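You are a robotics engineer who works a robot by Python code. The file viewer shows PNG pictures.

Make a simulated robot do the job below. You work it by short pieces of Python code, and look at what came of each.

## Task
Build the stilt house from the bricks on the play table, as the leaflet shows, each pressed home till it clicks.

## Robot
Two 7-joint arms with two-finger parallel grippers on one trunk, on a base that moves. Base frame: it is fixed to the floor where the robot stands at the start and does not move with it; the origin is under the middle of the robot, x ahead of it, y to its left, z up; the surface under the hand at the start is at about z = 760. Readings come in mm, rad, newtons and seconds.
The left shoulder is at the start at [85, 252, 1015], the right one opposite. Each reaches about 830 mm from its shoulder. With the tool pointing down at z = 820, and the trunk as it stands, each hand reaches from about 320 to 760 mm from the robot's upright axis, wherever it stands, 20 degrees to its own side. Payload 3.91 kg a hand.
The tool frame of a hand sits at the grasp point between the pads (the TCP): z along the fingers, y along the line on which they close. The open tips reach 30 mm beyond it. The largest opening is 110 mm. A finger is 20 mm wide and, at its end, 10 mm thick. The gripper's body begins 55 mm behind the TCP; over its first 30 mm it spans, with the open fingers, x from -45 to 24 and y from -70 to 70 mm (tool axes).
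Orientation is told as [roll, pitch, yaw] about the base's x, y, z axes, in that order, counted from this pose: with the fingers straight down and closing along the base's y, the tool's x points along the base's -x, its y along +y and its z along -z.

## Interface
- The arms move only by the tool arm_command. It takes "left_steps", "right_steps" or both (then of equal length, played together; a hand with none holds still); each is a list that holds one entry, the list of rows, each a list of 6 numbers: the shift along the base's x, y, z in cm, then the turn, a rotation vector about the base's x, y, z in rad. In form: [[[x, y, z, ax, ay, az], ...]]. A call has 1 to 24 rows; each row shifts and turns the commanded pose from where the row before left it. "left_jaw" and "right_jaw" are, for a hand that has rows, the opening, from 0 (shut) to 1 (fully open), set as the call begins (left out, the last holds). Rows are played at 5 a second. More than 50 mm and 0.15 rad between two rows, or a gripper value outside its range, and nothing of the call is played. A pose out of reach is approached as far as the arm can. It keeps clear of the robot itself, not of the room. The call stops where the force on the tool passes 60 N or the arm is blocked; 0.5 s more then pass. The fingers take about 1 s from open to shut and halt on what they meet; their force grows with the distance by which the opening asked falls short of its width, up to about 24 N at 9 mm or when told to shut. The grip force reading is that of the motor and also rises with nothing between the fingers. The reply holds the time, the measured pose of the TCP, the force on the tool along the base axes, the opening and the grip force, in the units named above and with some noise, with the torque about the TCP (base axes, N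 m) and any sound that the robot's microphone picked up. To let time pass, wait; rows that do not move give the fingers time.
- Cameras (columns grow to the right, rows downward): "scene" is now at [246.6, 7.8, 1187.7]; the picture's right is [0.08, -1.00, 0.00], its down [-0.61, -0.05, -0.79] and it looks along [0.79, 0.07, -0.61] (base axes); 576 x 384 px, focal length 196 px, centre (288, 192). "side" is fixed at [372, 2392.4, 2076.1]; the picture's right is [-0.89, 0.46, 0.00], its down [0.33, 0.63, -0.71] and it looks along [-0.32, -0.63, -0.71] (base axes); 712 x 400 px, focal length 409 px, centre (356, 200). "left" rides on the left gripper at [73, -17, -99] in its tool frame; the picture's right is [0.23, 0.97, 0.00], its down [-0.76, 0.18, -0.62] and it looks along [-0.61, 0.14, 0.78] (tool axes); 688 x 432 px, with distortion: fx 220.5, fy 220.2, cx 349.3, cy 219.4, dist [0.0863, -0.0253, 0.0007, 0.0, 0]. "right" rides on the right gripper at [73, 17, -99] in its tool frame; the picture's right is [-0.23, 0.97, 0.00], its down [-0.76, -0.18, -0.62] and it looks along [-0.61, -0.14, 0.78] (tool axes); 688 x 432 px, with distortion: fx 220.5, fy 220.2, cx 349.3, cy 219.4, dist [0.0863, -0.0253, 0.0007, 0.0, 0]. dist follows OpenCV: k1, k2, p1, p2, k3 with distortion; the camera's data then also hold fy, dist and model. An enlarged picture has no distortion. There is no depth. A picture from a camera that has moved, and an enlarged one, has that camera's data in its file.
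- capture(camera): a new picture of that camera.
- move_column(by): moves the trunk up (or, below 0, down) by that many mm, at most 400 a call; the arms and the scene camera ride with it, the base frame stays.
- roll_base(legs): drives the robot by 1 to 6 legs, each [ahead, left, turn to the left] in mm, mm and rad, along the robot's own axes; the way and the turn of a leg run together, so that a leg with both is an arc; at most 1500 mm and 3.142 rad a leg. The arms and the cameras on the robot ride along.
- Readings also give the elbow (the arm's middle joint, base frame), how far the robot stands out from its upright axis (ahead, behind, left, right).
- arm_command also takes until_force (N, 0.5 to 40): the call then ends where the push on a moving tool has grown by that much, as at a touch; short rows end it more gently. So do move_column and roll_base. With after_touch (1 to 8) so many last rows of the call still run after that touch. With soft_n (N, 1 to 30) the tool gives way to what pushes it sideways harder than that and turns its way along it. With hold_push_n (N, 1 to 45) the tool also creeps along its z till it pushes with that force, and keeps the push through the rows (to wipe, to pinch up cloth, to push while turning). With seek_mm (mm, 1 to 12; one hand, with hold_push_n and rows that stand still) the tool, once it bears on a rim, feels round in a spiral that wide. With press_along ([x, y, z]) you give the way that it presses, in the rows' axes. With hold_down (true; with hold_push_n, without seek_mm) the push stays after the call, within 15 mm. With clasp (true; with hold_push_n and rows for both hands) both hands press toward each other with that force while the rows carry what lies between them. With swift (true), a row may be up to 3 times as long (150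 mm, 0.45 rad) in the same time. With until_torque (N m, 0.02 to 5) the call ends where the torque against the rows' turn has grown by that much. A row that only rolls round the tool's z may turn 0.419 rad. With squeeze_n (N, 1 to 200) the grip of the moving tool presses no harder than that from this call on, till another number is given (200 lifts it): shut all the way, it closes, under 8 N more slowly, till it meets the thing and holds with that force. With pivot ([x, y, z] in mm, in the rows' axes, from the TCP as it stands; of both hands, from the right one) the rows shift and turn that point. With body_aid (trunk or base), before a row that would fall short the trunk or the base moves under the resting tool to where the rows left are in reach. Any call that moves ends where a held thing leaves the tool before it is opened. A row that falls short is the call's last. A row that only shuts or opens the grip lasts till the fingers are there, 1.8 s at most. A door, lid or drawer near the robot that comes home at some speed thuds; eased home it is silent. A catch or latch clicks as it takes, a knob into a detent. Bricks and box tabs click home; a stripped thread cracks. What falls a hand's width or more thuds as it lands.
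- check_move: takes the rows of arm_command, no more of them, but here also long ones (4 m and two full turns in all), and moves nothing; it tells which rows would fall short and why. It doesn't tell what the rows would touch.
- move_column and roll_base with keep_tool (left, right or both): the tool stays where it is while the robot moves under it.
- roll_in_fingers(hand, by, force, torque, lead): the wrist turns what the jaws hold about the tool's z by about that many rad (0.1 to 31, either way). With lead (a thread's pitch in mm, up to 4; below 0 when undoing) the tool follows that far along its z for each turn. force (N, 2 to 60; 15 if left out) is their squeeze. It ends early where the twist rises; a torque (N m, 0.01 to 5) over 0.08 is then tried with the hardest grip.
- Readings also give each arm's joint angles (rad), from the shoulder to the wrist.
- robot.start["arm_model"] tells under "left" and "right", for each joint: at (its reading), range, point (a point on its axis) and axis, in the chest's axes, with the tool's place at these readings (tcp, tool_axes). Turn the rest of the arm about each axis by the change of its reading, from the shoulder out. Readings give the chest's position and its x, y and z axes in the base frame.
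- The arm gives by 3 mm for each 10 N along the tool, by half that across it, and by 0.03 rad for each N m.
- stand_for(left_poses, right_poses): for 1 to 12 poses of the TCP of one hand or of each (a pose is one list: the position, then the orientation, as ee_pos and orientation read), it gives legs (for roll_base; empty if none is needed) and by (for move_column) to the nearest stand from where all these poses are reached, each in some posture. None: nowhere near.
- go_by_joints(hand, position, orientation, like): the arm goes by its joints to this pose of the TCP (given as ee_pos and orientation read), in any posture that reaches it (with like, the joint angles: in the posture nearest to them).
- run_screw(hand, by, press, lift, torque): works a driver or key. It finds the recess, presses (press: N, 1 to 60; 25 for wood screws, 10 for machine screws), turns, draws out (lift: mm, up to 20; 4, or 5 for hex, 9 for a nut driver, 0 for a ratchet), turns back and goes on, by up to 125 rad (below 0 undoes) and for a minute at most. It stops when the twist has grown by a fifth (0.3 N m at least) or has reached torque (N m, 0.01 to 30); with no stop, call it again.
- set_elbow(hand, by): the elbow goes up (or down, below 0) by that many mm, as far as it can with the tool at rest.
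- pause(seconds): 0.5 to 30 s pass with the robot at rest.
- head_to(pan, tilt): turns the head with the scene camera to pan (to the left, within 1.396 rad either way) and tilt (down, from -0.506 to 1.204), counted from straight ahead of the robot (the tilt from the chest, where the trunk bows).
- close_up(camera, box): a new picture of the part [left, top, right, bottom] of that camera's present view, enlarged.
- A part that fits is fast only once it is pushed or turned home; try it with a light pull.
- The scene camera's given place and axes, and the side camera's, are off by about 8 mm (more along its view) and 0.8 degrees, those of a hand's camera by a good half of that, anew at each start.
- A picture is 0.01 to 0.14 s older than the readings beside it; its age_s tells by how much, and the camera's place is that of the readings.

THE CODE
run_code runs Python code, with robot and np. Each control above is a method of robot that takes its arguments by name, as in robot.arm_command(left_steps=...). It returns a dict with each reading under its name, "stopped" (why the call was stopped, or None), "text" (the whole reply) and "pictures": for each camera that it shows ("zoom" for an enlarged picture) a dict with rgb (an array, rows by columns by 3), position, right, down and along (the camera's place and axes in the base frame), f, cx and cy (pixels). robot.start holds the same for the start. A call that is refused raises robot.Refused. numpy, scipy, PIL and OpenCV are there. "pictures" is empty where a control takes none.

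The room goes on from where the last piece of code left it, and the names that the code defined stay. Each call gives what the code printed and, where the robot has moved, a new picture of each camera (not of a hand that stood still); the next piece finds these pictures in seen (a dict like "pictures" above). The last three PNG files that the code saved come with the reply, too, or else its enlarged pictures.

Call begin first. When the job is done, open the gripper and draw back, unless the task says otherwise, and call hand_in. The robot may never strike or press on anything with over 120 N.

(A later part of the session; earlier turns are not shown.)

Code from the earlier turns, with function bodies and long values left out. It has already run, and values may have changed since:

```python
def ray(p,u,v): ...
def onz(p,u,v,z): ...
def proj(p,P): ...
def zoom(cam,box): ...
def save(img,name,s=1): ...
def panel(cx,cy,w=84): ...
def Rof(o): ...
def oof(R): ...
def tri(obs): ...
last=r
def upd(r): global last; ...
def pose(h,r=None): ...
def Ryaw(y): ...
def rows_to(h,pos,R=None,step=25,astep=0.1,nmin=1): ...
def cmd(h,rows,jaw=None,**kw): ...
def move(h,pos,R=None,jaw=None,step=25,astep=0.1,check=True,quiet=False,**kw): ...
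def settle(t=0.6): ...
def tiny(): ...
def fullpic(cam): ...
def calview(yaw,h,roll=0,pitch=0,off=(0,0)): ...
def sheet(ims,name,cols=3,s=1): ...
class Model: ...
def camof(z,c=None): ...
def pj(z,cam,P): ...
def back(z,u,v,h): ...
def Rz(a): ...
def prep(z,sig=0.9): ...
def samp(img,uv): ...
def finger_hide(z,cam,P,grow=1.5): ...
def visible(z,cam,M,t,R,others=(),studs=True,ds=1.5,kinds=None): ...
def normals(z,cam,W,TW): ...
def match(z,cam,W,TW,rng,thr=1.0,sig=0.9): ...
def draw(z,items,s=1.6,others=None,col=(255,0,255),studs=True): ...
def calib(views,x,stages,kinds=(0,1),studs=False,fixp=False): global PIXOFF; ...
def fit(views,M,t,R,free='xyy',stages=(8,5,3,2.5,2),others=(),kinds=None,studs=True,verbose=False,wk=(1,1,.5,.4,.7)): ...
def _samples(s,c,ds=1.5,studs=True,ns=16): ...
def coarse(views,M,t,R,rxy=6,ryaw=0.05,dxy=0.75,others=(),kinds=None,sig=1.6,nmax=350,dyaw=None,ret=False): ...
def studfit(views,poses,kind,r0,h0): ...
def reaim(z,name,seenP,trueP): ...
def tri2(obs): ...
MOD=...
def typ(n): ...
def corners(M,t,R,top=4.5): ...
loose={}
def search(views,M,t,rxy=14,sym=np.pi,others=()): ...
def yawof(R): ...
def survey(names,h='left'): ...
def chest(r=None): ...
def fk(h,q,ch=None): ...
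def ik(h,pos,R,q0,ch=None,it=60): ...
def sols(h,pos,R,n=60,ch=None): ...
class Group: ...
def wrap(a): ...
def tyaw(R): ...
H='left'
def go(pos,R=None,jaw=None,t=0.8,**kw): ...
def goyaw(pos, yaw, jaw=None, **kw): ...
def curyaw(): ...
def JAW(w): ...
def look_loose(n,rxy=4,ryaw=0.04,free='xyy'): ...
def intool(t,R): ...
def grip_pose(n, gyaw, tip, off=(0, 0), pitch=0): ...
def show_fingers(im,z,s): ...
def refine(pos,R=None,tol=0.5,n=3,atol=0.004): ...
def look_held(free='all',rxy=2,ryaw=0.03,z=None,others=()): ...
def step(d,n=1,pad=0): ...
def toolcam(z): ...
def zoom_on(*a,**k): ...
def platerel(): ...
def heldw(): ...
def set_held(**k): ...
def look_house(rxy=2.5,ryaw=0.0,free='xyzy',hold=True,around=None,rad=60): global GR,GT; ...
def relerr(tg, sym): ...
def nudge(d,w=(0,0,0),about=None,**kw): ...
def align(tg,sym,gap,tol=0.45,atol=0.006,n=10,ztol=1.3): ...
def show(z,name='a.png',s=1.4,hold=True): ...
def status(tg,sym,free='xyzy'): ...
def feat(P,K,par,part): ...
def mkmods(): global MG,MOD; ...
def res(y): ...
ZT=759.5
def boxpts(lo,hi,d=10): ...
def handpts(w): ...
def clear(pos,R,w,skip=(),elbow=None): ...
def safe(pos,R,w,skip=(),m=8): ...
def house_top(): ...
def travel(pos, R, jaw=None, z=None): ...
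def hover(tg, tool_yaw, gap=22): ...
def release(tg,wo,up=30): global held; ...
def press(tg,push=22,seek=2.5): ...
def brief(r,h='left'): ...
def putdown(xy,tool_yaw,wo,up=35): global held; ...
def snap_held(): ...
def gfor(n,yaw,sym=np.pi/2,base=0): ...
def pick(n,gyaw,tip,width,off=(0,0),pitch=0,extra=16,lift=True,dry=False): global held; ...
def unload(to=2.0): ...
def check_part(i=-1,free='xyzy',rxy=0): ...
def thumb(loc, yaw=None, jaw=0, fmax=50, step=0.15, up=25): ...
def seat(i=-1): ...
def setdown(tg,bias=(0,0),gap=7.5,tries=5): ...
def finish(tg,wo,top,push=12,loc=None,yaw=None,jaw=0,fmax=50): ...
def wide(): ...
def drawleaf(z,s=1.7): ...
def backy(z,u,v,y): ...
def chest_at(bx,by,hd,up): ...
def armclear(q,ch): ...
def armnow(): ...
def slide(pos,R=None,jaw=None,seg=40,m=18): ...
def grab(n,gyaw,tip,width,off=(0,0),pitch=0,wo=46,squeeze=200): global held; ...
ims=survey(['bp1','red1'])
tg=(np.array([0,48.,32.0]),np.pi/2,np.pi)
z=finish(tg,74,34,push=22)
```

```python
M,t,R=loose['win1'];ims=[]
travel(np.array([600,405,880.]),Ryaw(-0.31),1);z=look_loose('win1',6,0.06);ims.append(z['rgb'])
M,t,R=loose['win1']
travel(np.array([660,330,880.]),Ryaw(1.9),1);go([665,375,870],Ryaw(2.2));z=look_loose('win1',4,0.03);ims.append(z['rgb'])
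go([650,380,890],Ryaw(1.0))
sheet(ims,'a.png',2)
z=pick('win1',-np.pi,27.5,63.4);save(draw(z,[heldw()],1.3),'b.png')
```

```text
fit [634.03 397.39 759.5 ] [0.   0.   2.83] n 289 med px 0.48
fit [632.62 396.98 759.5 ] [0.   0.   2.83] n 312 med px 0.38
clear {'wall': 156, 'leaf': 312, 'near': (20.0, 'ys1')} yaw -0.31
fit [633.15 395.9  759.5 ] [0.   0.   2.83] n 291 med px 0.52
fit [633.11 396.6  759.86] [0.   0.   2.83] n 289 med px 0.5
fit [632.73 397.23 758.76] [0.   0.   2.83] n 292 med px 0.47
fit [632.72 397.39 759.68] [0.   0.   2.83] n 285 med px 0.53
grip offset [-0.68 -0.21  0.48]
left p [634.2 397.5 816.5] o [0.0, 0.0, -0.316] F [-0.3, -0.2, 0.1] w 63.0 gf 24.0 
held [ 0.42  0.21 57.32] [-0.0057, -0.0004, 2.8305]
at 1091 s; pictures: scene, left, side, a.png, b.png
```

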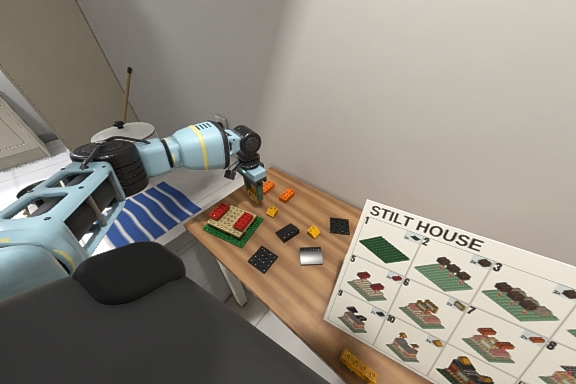

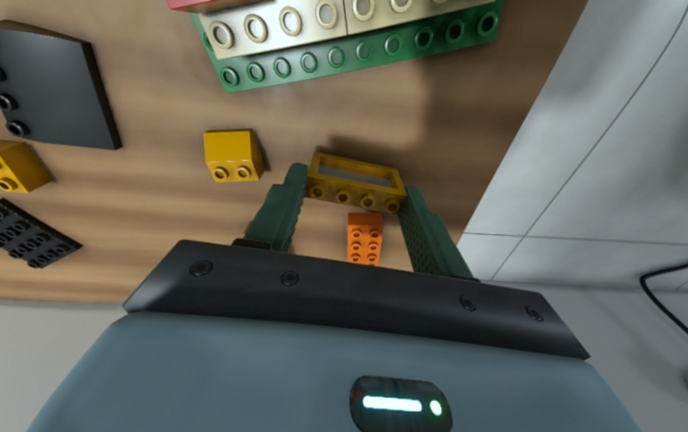

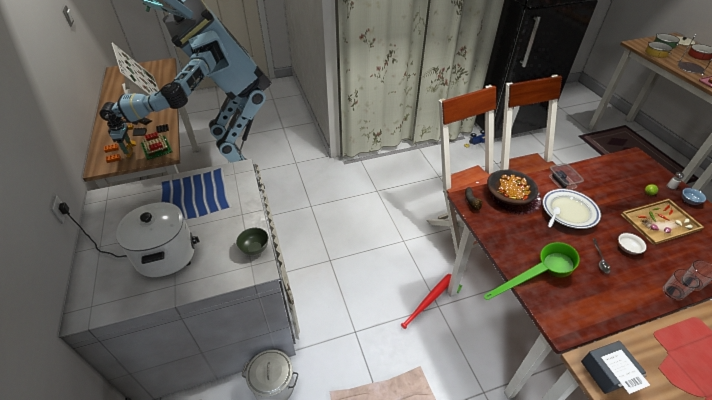

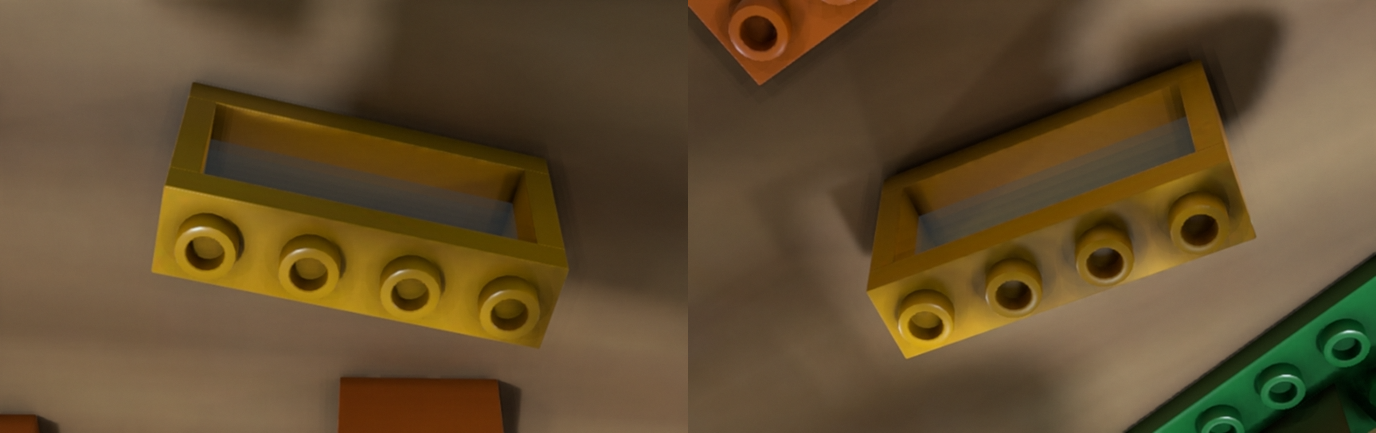

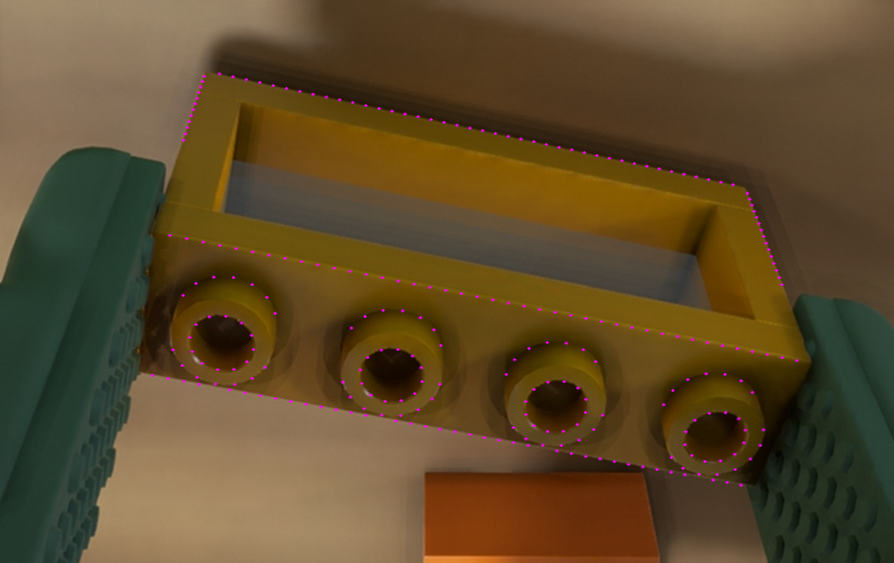

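```python
def slot(tg,tries=8):
    align(tg,tg[2],21.8,tol=0.55,n=8,ztol=1.1)
    for i in range(tries):
        r=nudge([0,0,-8],step=1,until_force=3);settle(0.5);z,d,w=status(tg,tg[2])
        if d[2]>-18: break
        nudge([d[0]*0.8,d[1]*0.8,2.0]);settle(0.5);align(tg,tg[2],21.2,tol=0.5,n=5,ztol=1.3)
    else: raise RuntimeError('not in slot')
    r=nudge([d[0]*0.8,0,d[2]+7],step=1.5,until_force=5);settle(0.5);z,d,w=status(tg,tg[2]);return z,d
tg=(np.array([24.,0,32.0]),0,np.pi)
hover(tg,0.07,gap=36);armnow()
z,d=slot(tg);show(z,s=1.3)
```

```text
held [ 0.35  0.2  57.43] [0.0003, 0.0013, -3.0727]
house [508.55 396.84 760.19] 0.071
p [532.7 398.3 884.4] q [1.932, 1.241, -1.487, 1.796, 1.515, -1.522, 0.627] elbow [256.5, 537.1, 1090.2] arm-leaf 329 arm-wall 268 {'wall': 252, 'leaf': 297, 'near': (38.3, 'house')}
 err [  0.11   0.4  -34.65] [0.0002, 0.0013, 0.0015]
 err [  0.07   0.82 -21.22] [0.0002, 0.0013, 0.0016]
 err [ -0.87   0.27 -22.26] [0.0002, 0.0013, 0.0015]
 err [ -0.29  -0.56 -22.2 ] [0.0002, 0.0013, 0.0015]
 err [ -0.3   -0.58 -22.2 ] [0.0002, 0.0013, 0.0015]
 err [ -0.02   0.72 -23.22] [0.0002, 0.0013, 0.0016]
 err [  0.02   0.73 -21.15] [0.0002, 0.0013, 0.0015]
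 err [ -0.35  -0.65 -21.05] [0.0002, 0.0013, 0.0014]
 not converged
held [ 0.42  0.18 57.32] [0.0003, 0.0013, -3.0719]
 now [  0.15  -1.12 -19.09] [0.0002, 0.0013, 0.0006] F [-0.02, -0.07, 0.44] M [0.0, 0.0, -0.01]
 err [ -0.42  -0.24 -21.11] [0.0002, 0.0013, 0.0006]
held [ 0.41  0.16 57.25] [0.0003, 0.0013, -3.0728]
 now [ -0.3   -0.3  -13.13] [0.0002, 0.0013, 0.0017] F [-0.1, 0.33, -0.42] M [0.02, 0.02, 0.02]
held [ 0.37  0.2  57.39] [0.0003, 0.0013, -3.0722]
 now [-0.37 -0.54 -7.55] [0.0002, 0.0013, 0.0011] F [0.61, -0.2, -0.06] M [-0.02, -0.01, -0.01]
at 1112 s; pictures: scene, left, side, a.png
```

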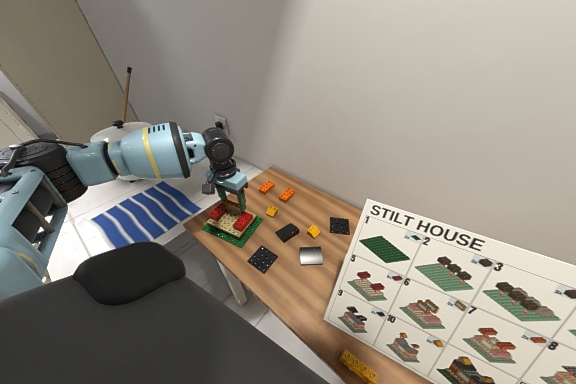

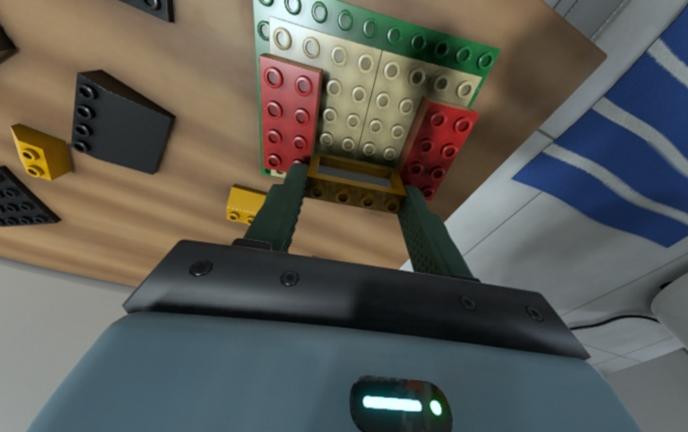

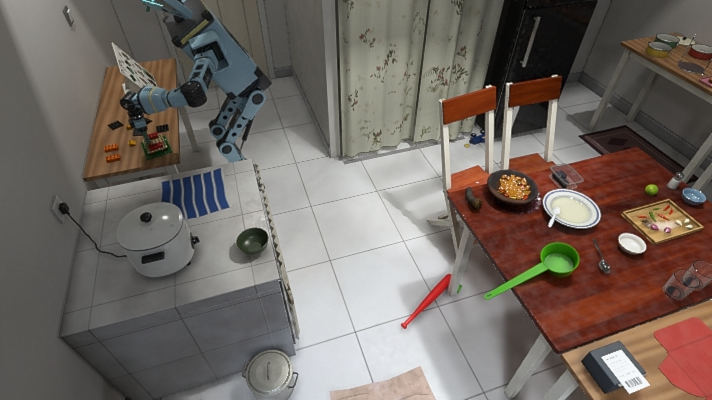

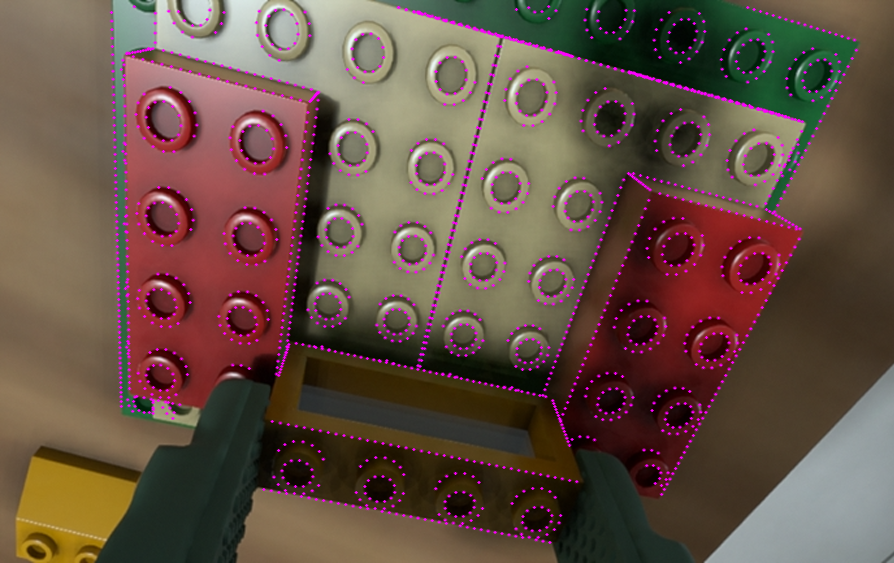

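```python
r=nudge([0,0,-7],step=1,until_force=4);settle(0.5);z,d,w=status(tg,tg[2],'all')
assert d[2]>-4.1,d
z=finish(tg,72,24,push=21,jaw=0);show(z,s=1.2)
```

```text
held [ 0.36  0.1  57.42] [0.0036, 0.0021, -3.0717]
 now [-0.25 -0.12 -2.9 ] [0.0034, 0.0023, 0.0017] F [0.14, -0.61, 0.15] M [-0.01, -0.01, 0.06]
left p [530.5 399.1 848.7] o [-0.003, -0.003, 0.064] F [-3.7, 1.7, 20.2] w 63.0 gf 24.1 ['heard: click']
held [ 0.41  0.13 57.21] [0.0006, 0.0041, -3.0723]
 now [-0.34 -0.06  0.23] [0.0003, 0.0041, 0.0004] F [-2.92, 1.73, 20.22] M [0.03, 0.2, -0.03]
unloaded [-0.33, -0.16, 2.78]
left p [531.7 399.4 847.6] o [-0.004, 0.002, 0.062] F [-0.2, -0.3, -0.3] w 71.8 gf 0.0 
house [507.09 397.08 760.76] 0.0676
seat check [0.2  0.08 0.04] [0.0036, -0.0051, -0.0003]
seat check [0.23 0.15 0.01] [0.0041, -0.0058, 0.001]
OK True [507.06 397.05 760.83] 0.06643429292340447
at 1126 s; pictures: scene, left, side, a.png
```

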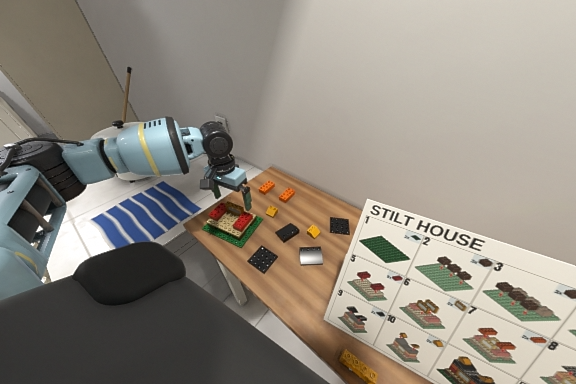

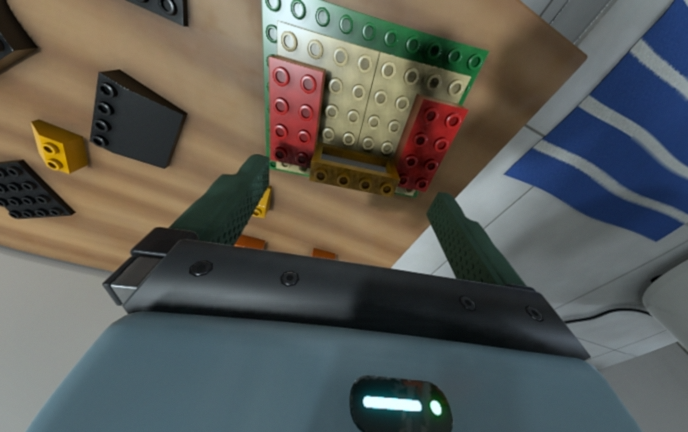

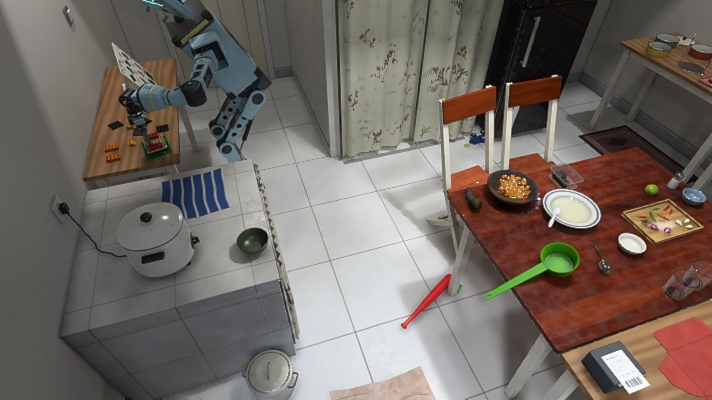

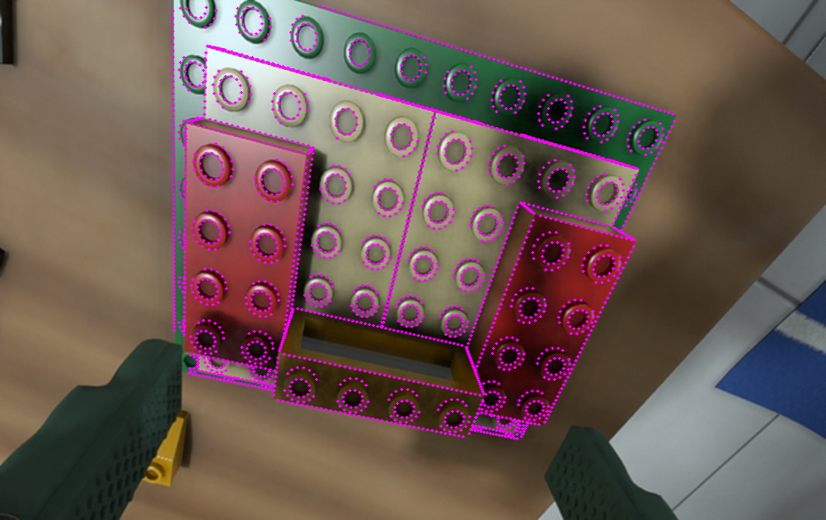

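```python
travel(np.array([440,220,900.]),Ryaw(0),1)
r=upd(robot.roll_base(legs=[[-100,-170,0]],keep_tool='left'));settle();print(r['stopped'],r['robot x, y, heading']);armnow()
slide(np.array([345,100,880.]),seg=60);slide(np.array([335,-55,870.]),Ryaw(-0.1),seg=60)
M=MOD['win'];t=np.array([351,-58,ZT]);z=zoom_on(H,corners(M,t,Rz(-0.1)),margin=20)
t,R=coarse([z],M,t,Rz(-0.1),10,0.25,dxy=1.2);t,R=fit([z],M,t,R,verbose=True);loose['win2']=(M,t,R);save(draw(z,[loose['win2']],1.2),'a.png')
```

```text
None [-55.2, -181.2, -0.011]
p [443.6 222.6 899.1] q [1.948, 1.199, -1.45, 1.775, 1.522, -1.576, 0.588] elbow [167.8, 365.7, 1089.5] arm-leaf 184 arm-wall 328 {'wall': 314, 'leaf': 121, 'near': (72.7, 'house')}
p [343.2  98.3 880.9] q [1.887, 1.159, -1.471, 2.26, 1.459, -1.559, 1.114] elbow [182.0, 360.7, 1079.5] arm-leaf 169 arm-wall 406 {'wall': 393, 'leaf': 85, 'near': (111.5, 'bp1')}
p [333.8 -52.9 869.9] q [1.878, 0.682, -1.508, 2.204, 1.41, -1.611, 1.415] elbow [290.6, 253.6, 1052.8] arm-leaf 153 arm-wall 390 {'wall': 378, 'leaf': 82, 'near': (190.8, 'bs2')}
fit [349.9  -62.37 759.5 ] [ 0.    0.   -0.09] n 281 med px 0.55
at 1153 s; pictures: scene, right, left, side, a.png
```

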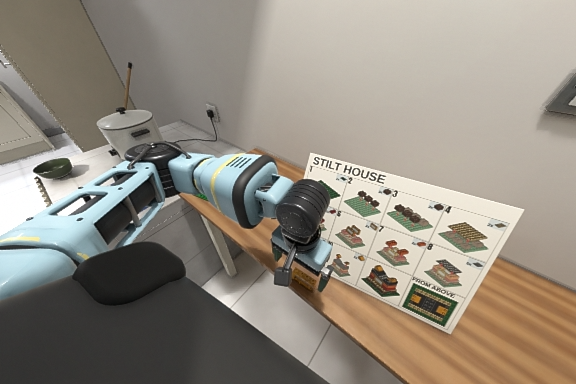

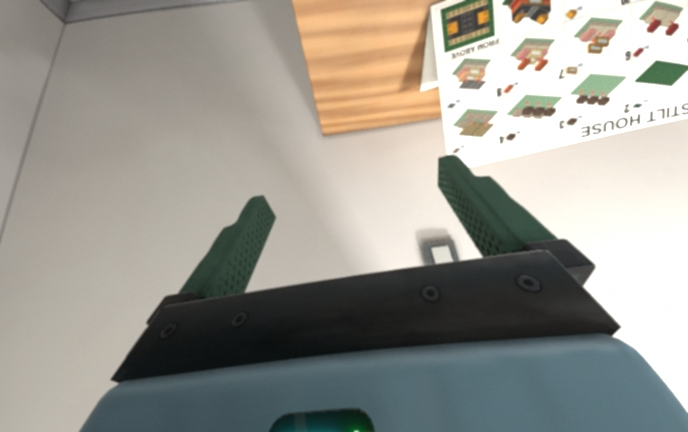

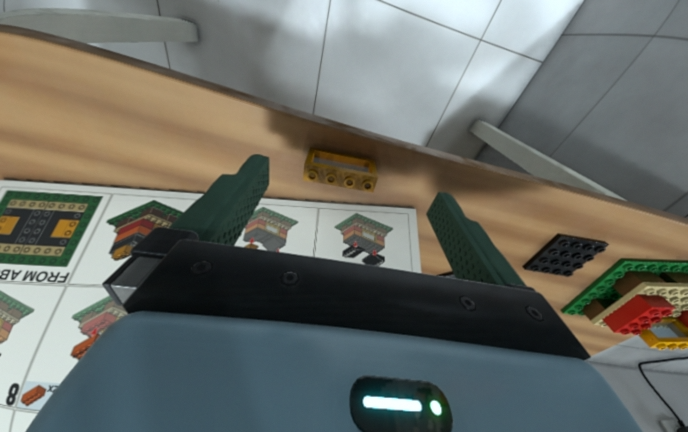

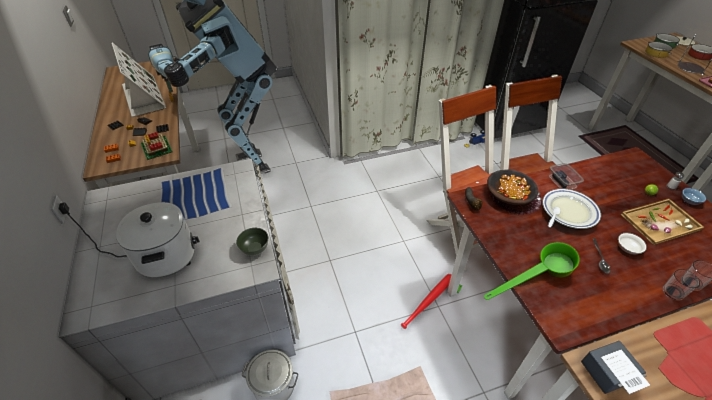

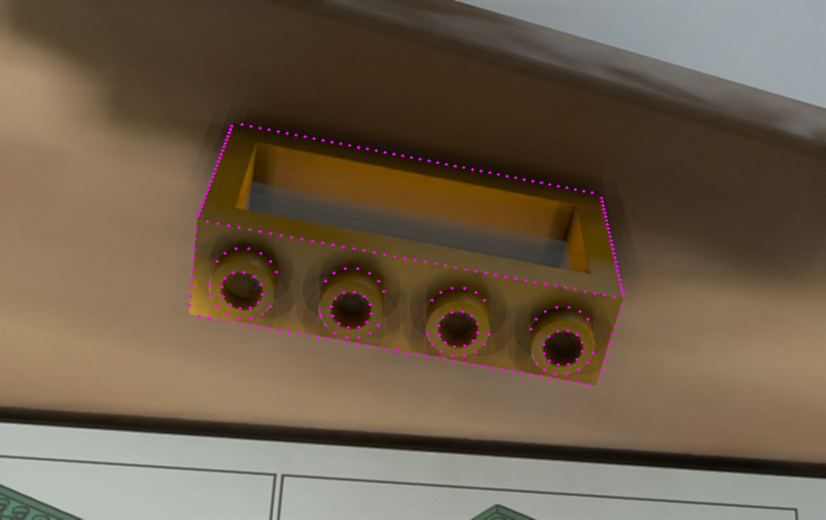

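```python
z=pick('win2',0,27.5,63.4);armnow()
go(pose(H)[0]+[-5,0,50]);slide(np.array([350,110,900.]),seg=60);slide(np.array([450,220,920.]),Ryaw(0),seg=60)
r=upd(robot.roll_base(legs=[[125,185,0]],keep_tool='left'));settle();print(r['stopped'],r['robot x, y, heading']);armnow()
tg=(np.array([-24.,0,32.0]),0,np.pi)
hover(tg,0.07,gap=46);armnow()
z,d=slot(tg);show(z,s=1.2)
```

```text
clear {'wall': 361, 'leaf': 44, 'near': (168.6, 'bs2')} yaw -0.09
fit [352.02 -63.22 759.5 ] [ 0.    0.   -0.08] n 245 med px 0.69
fit [350.65 -64.3  760.89] [ 0.    0.   -0.09] n 285 med px 0.42
fit [351.21 -65.29 759.54] [ 0.    0.   -0.08] n 286 med px 0.43
fit [349.99 -63.18 760.2 ] [ 0.    0.   -0.08] n 286 med px 0.42
grip offset [-1.11  0.12 -0.1 ]
left p [351.1 -63.3 817.8] o [0.004, -0.003, -0.086] F [0.9, 0.1, 0.4] w 62.9 gf 23.8 
held [ 1.21 -0.23 57.4 ] [-0.0008, -0.0022, -0.0871]
p [352.  -63.  829.3] q [1.819, 0.639, -1.566, 2.108, 1.309, -1.553, 1.4] elbow [294.6, 240.6, 1034.0] arm-leaf 123 arm-wall 371 {'wall': 359, 'leaf': 50, 'near': (174.6, 'bs2')}
p [350.7 110.7 899.5] q [1.939, 1.19, -1.456, 2.241, 1.511, -1.581, 0.974] elbow [173.7, 364.4, 1084.2] arm-leaf 177 arm-wall 402 {'wall': 390, 'leaf': 99, 'near': (124.9, 'bp1')}
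p [450.7 220.1 920.7] q [1.995, 1.176, -1.443, 1.749, 1.548, -1.621, 0.59] elbow [178.3, 362.7, 1094.1] arm-leaf 186 arm-wall 321 {'wall': 306, 'leaf': 122, 'near': (102.9, 'house')}
None [80.0, -1.5, -0.017]
p [453.4 217.8 921.2] q [1.99, 0.993, -1.449, 2.337, 1.567, -1.635, 1.363] elbow [361.4, 509.8, 1089.4] arm-leaf 184 arm-wall 315 {'wall': 303, 'leaf': 119, 'near': (104.4, 'house')}
held [ 1.08 -0.02 57.46] [0.0051, 0.0034, 0.0718]
house [508.24 396.68 759.92] 0.0668
p [484.4 394.4 895.2] q [1.869, 1.414, -1.405, 2.128, 1.517, -1.555, 0.799] elbow [235.5, 576.3, 1094.3] arm-leaf 330 arm-wall 313 {'wall': 298, 'leaf': 294, 'near': (42.8, 'house')}
 err [  1.23   0.53 -45.77] [-0.0048, -0.0037, -0.0049]
 err [  0.78  -0.62 -22.11] [0.0018, 0.0017, 0.0037]
 err [  0.19   0.26 -22.12] [0.0018, 0.0017, 0.0036]
held [ 1.15 -0.07 57.34] [-0.0019, -0.0016, 0.0644]
 now [ -0.21  -0.45 -14.76] [0.0018, 0.0017, 0.0042] F [0.03, -0.05, 0.14] M [0.0, -0.01, -0.04]
held [ 1.19 -0.13 57.33] [-0.0019, -0.0016, 0.0635]
 now [-0.24  0.3  -6.71] [0.0018, 0.0017, 0.0056] F [0.38, 0.34, 0.23] M [-0.01, 0.0, 0.0]
at 1204 s; pictures: scene, right, left, side, a.png
```

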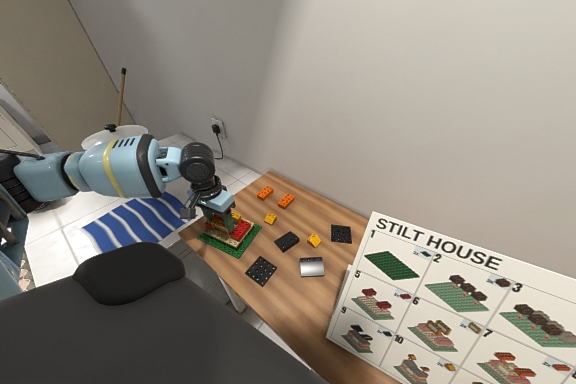

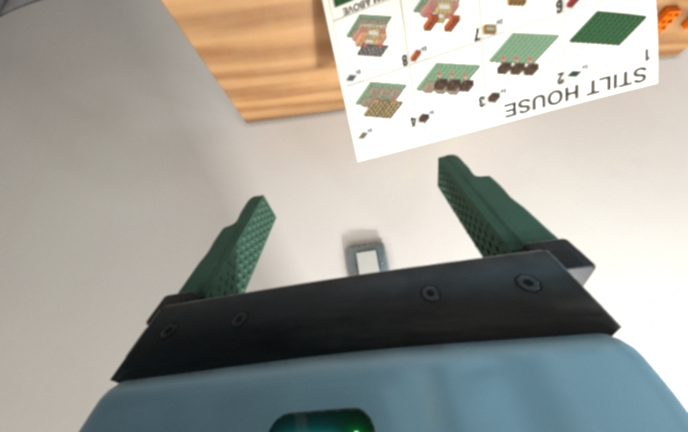

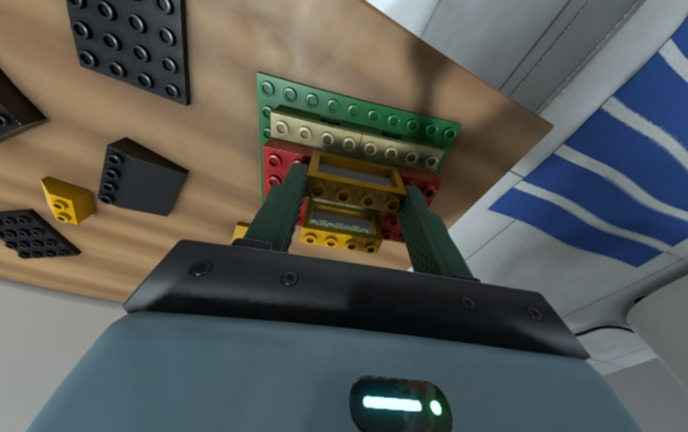

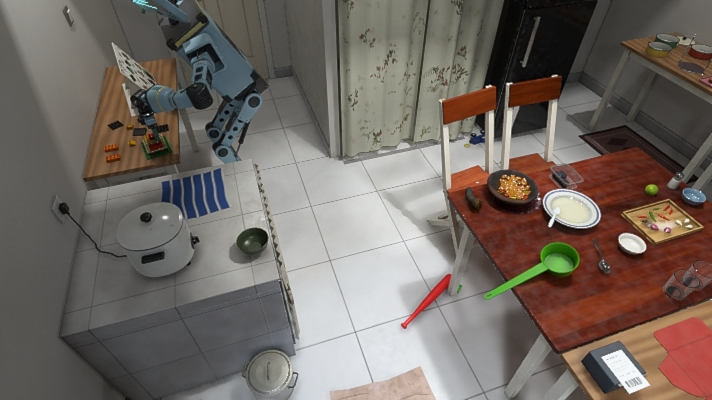

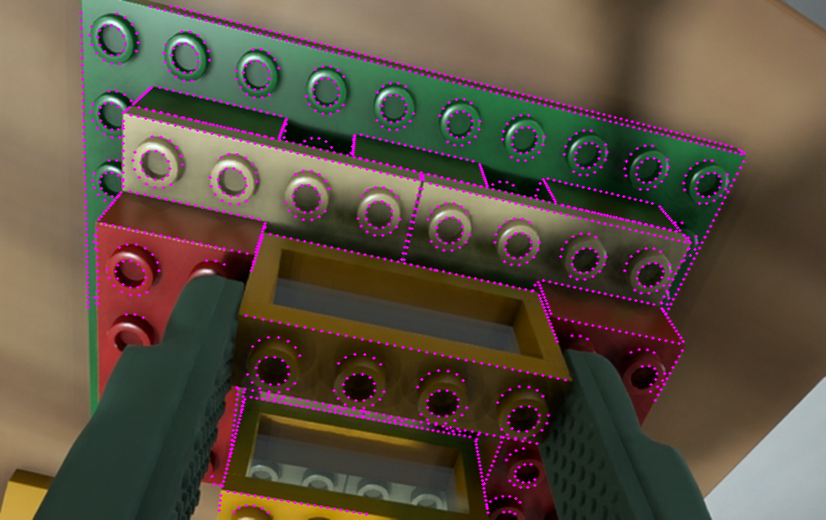

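```python
r=nudge([0,0,-7],step=1,until_force=4);settle(0.5);z,d,w=status(tg,tg[2],'all')
assert d[2]>-4.1,d
z=finish(tg,72,24,push=21,jaw=0);show(z,s=1)
for n in('or1','or2'):
    for g in (0,-np.pi):
        p,Rt=grip_pose(n,g,9);print(n,g,round(tyaw(Rt),2),clear(p,Rt,80,(n,)),ik(H,p,Rt,last['left_joint angles']))
```

```text
held [ 1.15 -0.13 57.48] [-0.0054, 0.0024, 0.0671]
 now [-0.08 -0.09 -3.39] [0.0056, -0.002, 0.0003] F [0.13, 0.44, 0.11] M [0.01, -0.03, 0.03]
left p [483.9 394.9 850.1] o [0.004, -0.003, 0.064] F [-3.7, 2.6, 20.1] w 62.9 gf 23.4 ['heard: click']
held [ 1.24 -0.15 57.31] [0.0015, -0.0016, 0.0652]
 now [-0.06  0.08 -0.33] [-0.0016, 0.0015, -0.0015] F [-3.02, 1.64, 19.97] M [0.07, 0.19, 0.01]
unloaded [-0.52, 0.17, 2.58]
left p [486.7 395.2 847.1] o [0.005, -0.001, 0.064] F [-0.4, -0.6, -0.6] w 71.8 gf 0.2 
house [509.63 398.16 760.81] 0.064
seat check [-0.03 -0.02  0.41] [0.0036, 0.0003, 0.0014]
seat check [-0.02 -0.01  0.45] [0.0035, -0.0002, 0.0012]
OK True [509.54 398.14 760.8 ] 0.06373379430061246
or1 0 1.48 {'wall': 44, 'leaf': 226, 'near': (25.0, 'ys1')} [ 1.79  0.62 -1.4   1.09  1.36 -1.46  1.95]
or1 -3.141592653589793 -1.67 {'wall': 43, 'leaf': 260, 'near': (25.0, 'ys1')} [ 1.83  0.63 -1.48  1.09  1.42 -1.43 -1.18]
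or2 0 1.48 {'wall': 59, 'leaf': 305, 'near': (68.4, 'or1')} [ 1.8   0.72 -1.39  0.97  1.4  -1.44  1.73]
or2 -3.141592653589793 -1.67 {'wall': 58, 'leaf': 349, 'near': (68.4, 'or1')} [ 1.83  0.73 -1.46  0.97  1.45 -1.41 -1.41]
at 1216 s; pictures: scene, left, side, a.png
```

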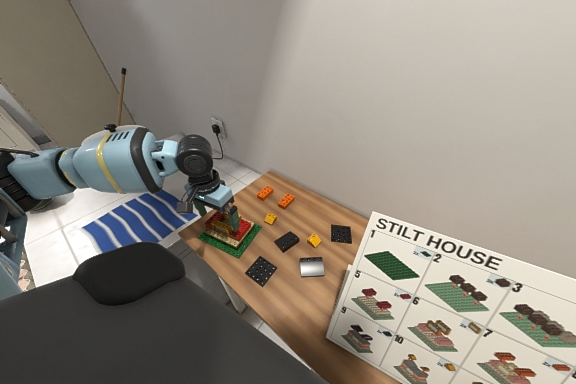

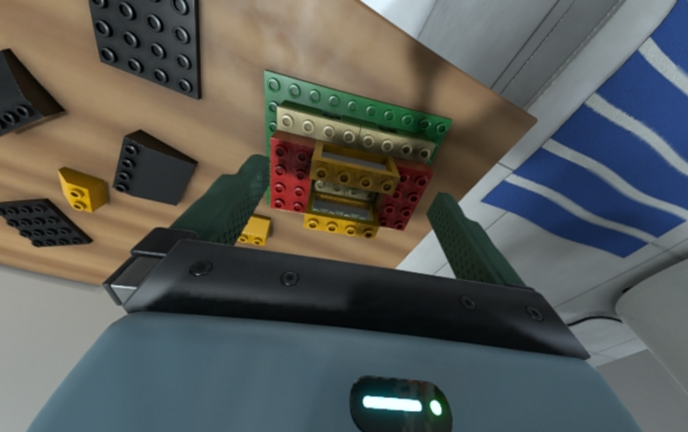

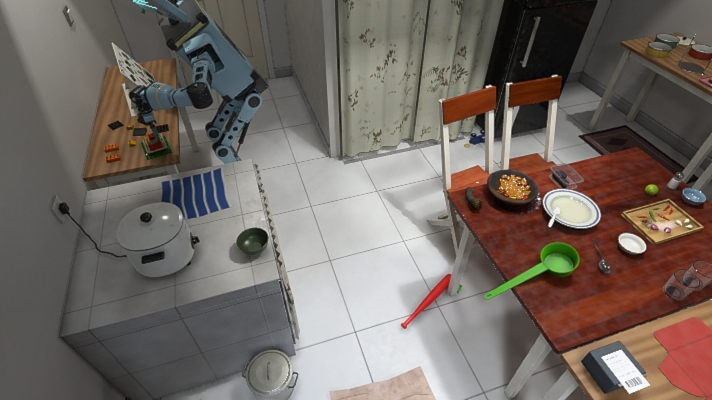

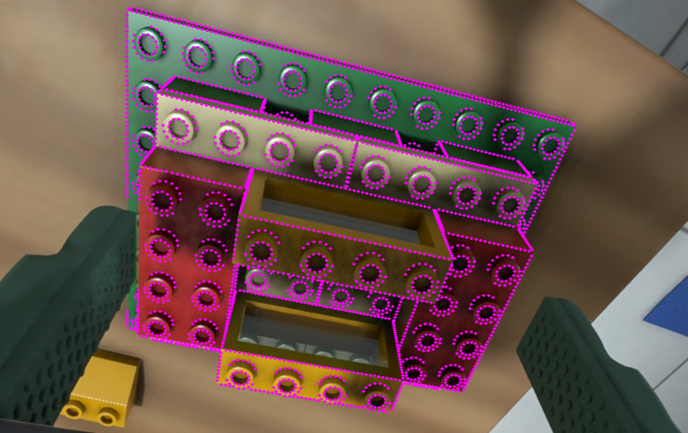

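```python
def side_in(tg,out,tool_yaw,gap0):
    # come down 3 mm outside of the neighbour, then move in
    tb=(tg[0]+[0,3*out,0],tg[1],tg[2]);hover(tb,tool_yaw,gap=gap0);armnow()
    align(tb,tg[2],gap0-8,tol=1.3,n=3,ztol=2.5);align(tb,tg[2],10,tol=1.5,n=2,ztol=2)
    return setdown(tg,bias=(0,0.25*out))
z=pick('or1',0,9,63.4);armnow()
tg=(np.array([0,-48.,51.2]),np.pi/2,np.pi)
z,d=side_in(tg,-1,1.63,36);show(z,'b.png',s=1)
z=finish(tg,74,30,push=23);show(z,s=1)
```

```text
clear {'wall': 44, 'leaf': 226, 'near': (25.3, 'ys1')} yaw 1.48
fit [714.18 305.45 759.5 ] [0.   0.   1.48] n 393 med px 0.38
fit [714.27 305.89 760.41] [0.   0.   1.48] n 388 med px 0.31
fit [715.23 306.07 760.26] [0.   0.   1.47] n 382 med px 0.29
grip offset [-0.87 -0.23 -0.04]
left p [716.1 306.4 799.3] o [0.0, 0.009, 1.476] F [0.2, 0.0, -0.2] w 62.5 gf 23.7 
held [-0.24 -0.1  39.21] [-0.0011, -0.0055, 1.4771]
p [715.1 305.1 812. ] q [1.817, 0.63, -1.4, 1.096, 1.382, -1.478, 1.948] elbow [430.7, 418.8, 1035.0] arm-leaf 262 arm-wall 71 {'wall': 43, 'leaf': 233, 'near': (40.2, 'ys1')}
held [-0.19 -0.13 39.14] [-0.005, 0.0024, 1.6365]
house [508.58 397.02 759.44] 0.0633
p [512.4 347.2 886.7] q [1.765, 1.25, -1.3, 2.079, 1.48, -1.578, 2.47] elbow [285.1, 556.7, 1070.7] arm-leaf 283 arm-wall 280 {'wall': 248, 'leaf': 214, 'near': (23.8, 'house')}
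 err [ -0.93  -0.55 -36.94] [0.0021, 0.0051, -0.002]
 err [  0.19   0.09 -26.93] [0.0021, 0.0051, -0.002]
 err [  0.18   0.05 -26.96] [0.0021, 0.0051, -0.0019]
 err [  0.06   0.11 -10.14] [0.0021, 0.0051, -0.002]
 err [ -0.1    2.86 -10.15] [0.0021, 0.0051, -0.002]
 err [-0.81  0.02 -8.04] [0.0021, 0.0051, -0.0024]
 err [ 0.07  0.53 -8.17] [0.0021, 0.0051, -0.0024]
held [-0.18 -0.13 39.12] [-0.005, 0.0024, 1.6344]
 now [-0.12  0.15 -3.64] [0.0021, 0.0051, -0.0005] F [0.45, 0.13, 0.05] M [-0.01, -0.03, -0.07]
left p [512.  348.6 850.1] o [-0.002, 0.014, 1.636] F [-1.7, 2.5, 22.7] w 62.5 gf 24.0 ['heard: click']
held [-0.15 -0.13 38.9 ] [-0.004, -0.0006, 1.6355]
 now [-0.29  0.29 -0.24] [-0.0008, 0.0039, 0.0007] F [-3.28, 2.27, 23.69] M [0.1, 0.23, -0.01]
unloaded [0.84, 0.88, 2.28]
left p [511.7 349.2 848.7] o [-0.002, 0.015, 1.636] F [-0.6, -0.1, 0.4] w 73.4 gf 0.1 
house [507.67 396.84 759.79] 0.0655
seat check [ 0.09 -0.    0.23] [0.009, 0.0004, 0.0012]
seat check [ 0.09 -0.04  0.26] [0.0089, 0.0007, 0.0009]
OK True [507.66 396.85 759.76] 0.06589910807330975
at 1256 s; pictures: scene, left, side, b.png, a.png
```

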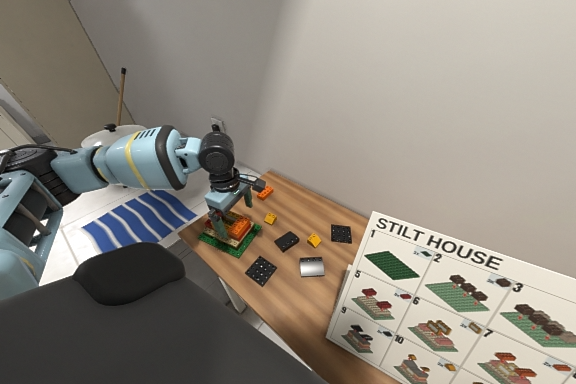

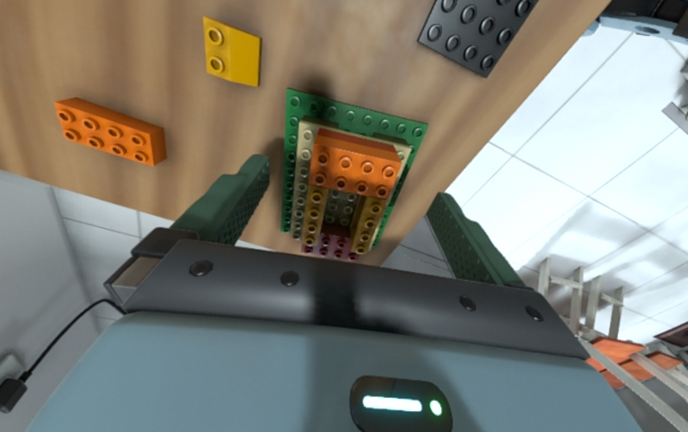

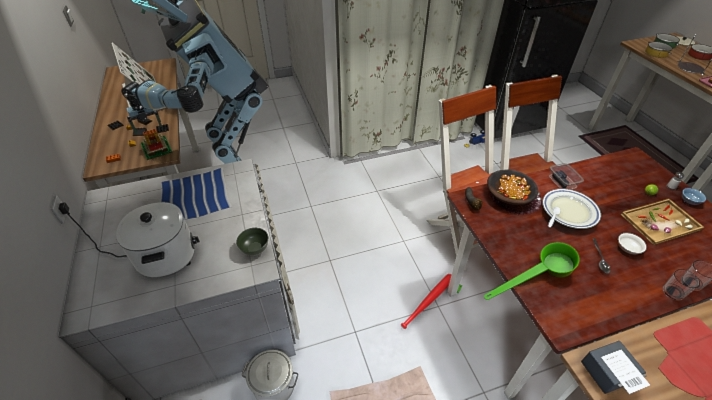

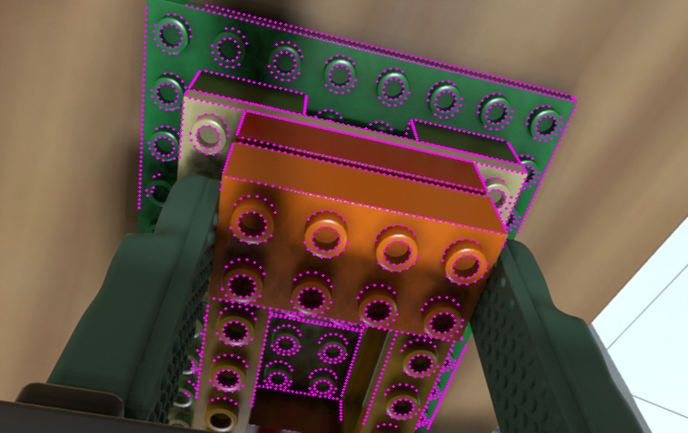

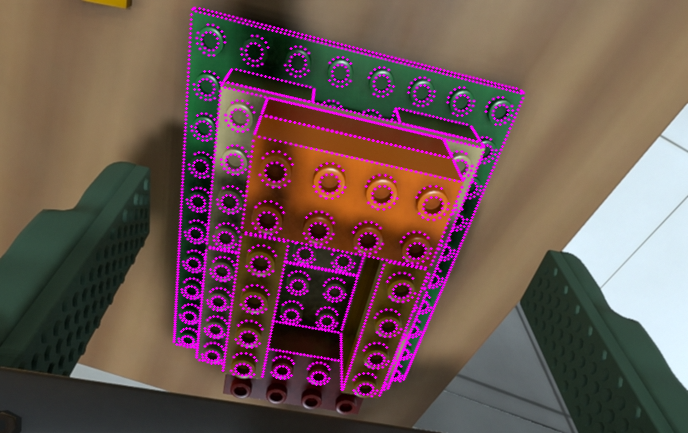

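```python
z=pick('or2',-np.pi,9,63.4);armnow()
tg=(np.array([0,48.,51.2]),np.pi/2,np.pi)
z,d=side_in(tg,1,-1.5,36)
z=finish(tg,74,30,push=23);show(z,s=1)
for n in('bp1','bp2'):
    for g in (0,-np.pi/2,-np.pi,np.pi/2):
        for pt in (0,):
            p,Rt=grip_pose(n,g,1,pitch=pt);print(n,round(g,2),round(tyaw(Rt),2),clear(p,Rt,78,(n,)),clear(p+[0,0,80],Rt,78,(n,))['leaf'])
```

```text
clear {'wall': 58, 'leaf': 349, 'near': (74.3, 'ys1')} yaw -1.67
fit [714.44 400.52 759.5 ] [0.   0.   1.47] n 378 med px 0.3
fit [714.16 401.   758.77] [0.   0.   1.48] n 380 med px 0.29
fit [714.14 400.33 760.1 ] [0.   0.   1.48] n 366 med px 0.32
fit [713.55 400.74 759.61] [0.   0.   1.48] n 359 med px 0.3
grip offset [-0.45  0.04 -0.69]
left p [714.  400.7 799.3] o [-0.01, 0.002, -1.667] F [0.5, 0.1, -0.1] w 62.6 gf 24.0 
held [-0.09  0.13 39.64] [-0.0019, 0.0012, 1.4759]
p [714.7 399.9 813.1] q [1.829, 0.728, -1.408, 0.972, 1.419, -1.466, -1.412] elbow [413.0, 448.0, 1040.1] arm-leaf 328 arm-wall 85 {'wall': 56, 'leaf': 349, 'near': (79.0, 'ys1')}
held [-0.05  0.03 42.14] [0.005, 0.001, 1.6369]
house [508.59 395.9  759.4 ] 0.0658
p [502.8 447.4 886.7] q [1.801, 1.445, -1.349, 1.965, 1.518, -1.538, -0.972] elbow [225.5, 579.6, 1091.3] arm-leaf 379 arm-wall 302 {'wall': 268, 'leaf': 366, 'near': (24.3, 'house')}
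 err [  2.79  -0.64 -34.09] [0.0013, -0.005, 0.0005]
 err [ -0.34   0.62 -27.98] [0.0013, -0.005, 0.0005]
 err [ -0.35   0.6  -28.02] [0.0013, -0.005, 0.0006]
 err [-0.28 -0.5  -8.99] [-0.0007, -0.0051, 0.0]
 err [-0.12 -3.23 -8.96] [-0.0007, -0.0051, -0.0001]
 err [-0.76 -0.66 -7.75] [0.0015, -0.008, 0.0014]
 err [ 0.13 -0.06 -7.66] [-0.0005, -0.0081, 0.001]
held [ 0.02  0.02 42.02] [0.006, -0.001, 1.6357]
 now [ 0.03 -0.08 -3.74] [-0.0006, -0.0061, 0.0017] F [0.08, -0.06, 0.25] M [0.02, 0.0, -0.01]
left p [505.4 443.7 855.9] o [-0.003, 0.004, -1.509] F [-2.7, 2.2, 23.5] w 62.6 gf 23.6 
held [ 0.02 -0.   41.98] [0.001, -0.002, 1.6347]
 now [ 0.06 -0.12 -2.99] [-0.0019, -0.0012, 0.0011] F [-3.33, 1.55, 23.68] M [0.06, 0.14, -0.02]
unloaded [-0.99, 0.03, 2.35]
left p [506.2 443.9 854.5] o [-0.003, 0.002, -1.509] F [0.6, 0.5, -0.2] w 73.4 gf 0.0 
house [508.84 397.   759.24] 0.0652
seat check [0.08 0.03 2.99] [0.0003, 0.0023, 0.0011]
['heard: click']
forces [2.3, 4.4, 8.8, 10.9, 14.6, 19.1, 21.0, 19.0] click True [-0.7, 0.0, 19.0] None
unloaded [0.87, -0.73, 2.94]
seat check [0.07 0.05 0.17] [-0.0004, 0.0006, -0.0002]
OK True [508.78 397.36 759.41] 0.06835198691033366
bp1 0 1.48 {'wall': 293, 'leaf': 99, 'near': (23.2, 'bs1')} 99
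bp1 -1.57 -0.09 {'wall': 309, 'leaf': 132, 'near': (23.5, 'house')} 132
bp1 -3.14 -1.66 {'wall': 291, 'leaf': 159, 'near': (23.2, 'bs1')} 156
bp1 1.57 3.05 {'wall': 261, 'leaf': 134, 'near': (23.5, 'house')} 135
bp2 0 0.37 {'wall': 42, 'leaf': 70, 'near': (24.4, 'ys2')} 40
bp2 -1.57 -1.2 {'wall': 33, 'leaf': 48, 'near': (50.2, 'ys2')} 84
bp2 -3.14 -2.77 {'wall': 20, 'leaf': 90, 'near': (24.4, 'ys2')} 87
bp2 1.57 1.94 {'wall': 23, 'leaf': 48, 'near': (50.2, 'ys2')} 84
at 1316 s; pictures: scene, left, side, a.png
```

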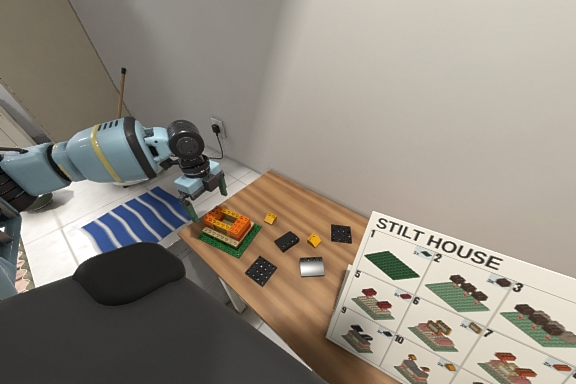

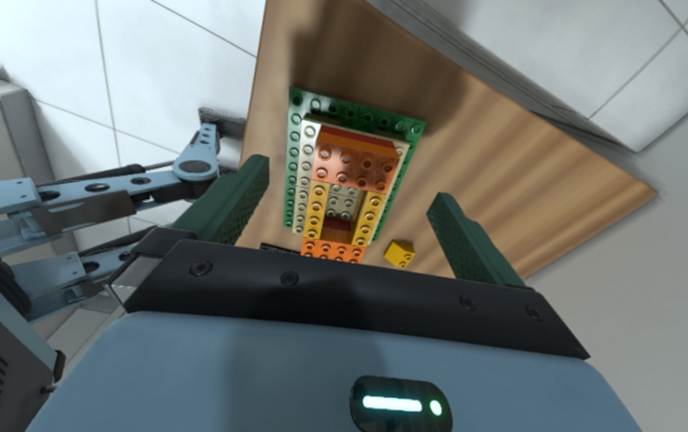

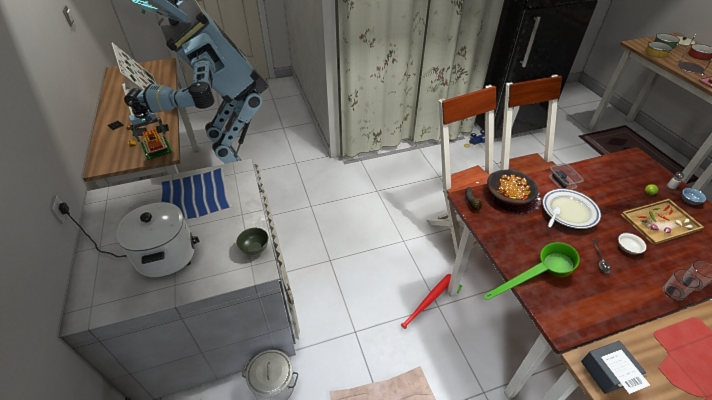

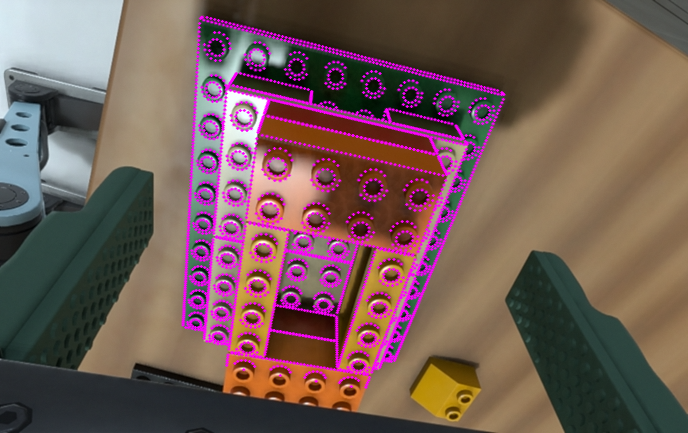

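```python
z=pick('bp1',0,0.9,63.4);armnow();save(draw(z,[heldw()],1),'b.png')
tg=(np.array([0,-32.,70.4]),0,np.pi/2)
hover(tg,1.63);armnow()
z,d=setdown(tg);show(z,s=1.2)
```

```text
clear {'wall': 293, 'leaf': 99, 'near': (22.5, 'bs1')} yaw 1.48
fit [452.25 235.85 759.5 ] [0.   0.   1.48] n 611 med px 0.44
fit [453.16 234.99 760.75] [0.   0.   1.48] n 614 med px 0.32
fit [452.07 236.23 759.28] [0.   0.   1.48] n 595 med px 0.3
fit [452.53 235.43 760.31] [0.   0.   1.48] n 603 med px 0.33
grip offset [-0.77  0.03  0.11]
left p [453.3 235.4 791. ] o [0.0, 0.001, 1.48] F [-0.6, 0.1, 0.1] w 62.9 gf 24.4 
held [-0.04 -0.07 30.76] [-0.0017, -0.0021, 1.4816]
p [453.9 235.9 801.9] q [1.595, 1.021, -1.412, 2.276, 1.211, -1.532, 2.738] elbow [332.1, 518.2, 1015.9] arm-leaf 173 arm-wall 319 {'wall': 290, 'leaf': 99, 'near': (30.8, 'bs1')}
held [-0.09 -0.05 30.83] [0.0089, -0.0087, 1.6391]
house [508.52 397.54 758.83] 0.0672
p [512.  365.  881.9] q [1.698, 1.267, -1.225, 2.058, 1.468, -1.609, 2.426] elbow [273.4, 560.2, 1069.6] arm-leaf 295 arm-wall 279 {'wall': 249, 'leaf': 231, 'near': (17.8, 'house')}
 err [ -1.04   0.54 -21.81] [-0.008, -0.0095, -0.0011]
 err [ 0.24 -0.84 -7.81] [0.0074, -0.0004, -0.0006]
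 err [ 0.52  0.81 -7.9 ] [-0.0069, 0.0036, -0.0004]
 err [-0.5  -0.35 -7.73] [0.0016, -0.0038, -0.0003]
 err [-0.42 -0.4  -7.69] [0.0016, -0.0038, -0.0004]
held [-0.07 -0.07 30.76] [0.0059, -0.0017, 1.6361]
 now [-0.17  0.09 -3.77] [-0.0013, -0.006, -0.0006] F [0.13, -0.12, 0.05] M [0.05, 0.02, -0.06]
at 1348 s; pictures: scene, left, side, b.png, a.png
```

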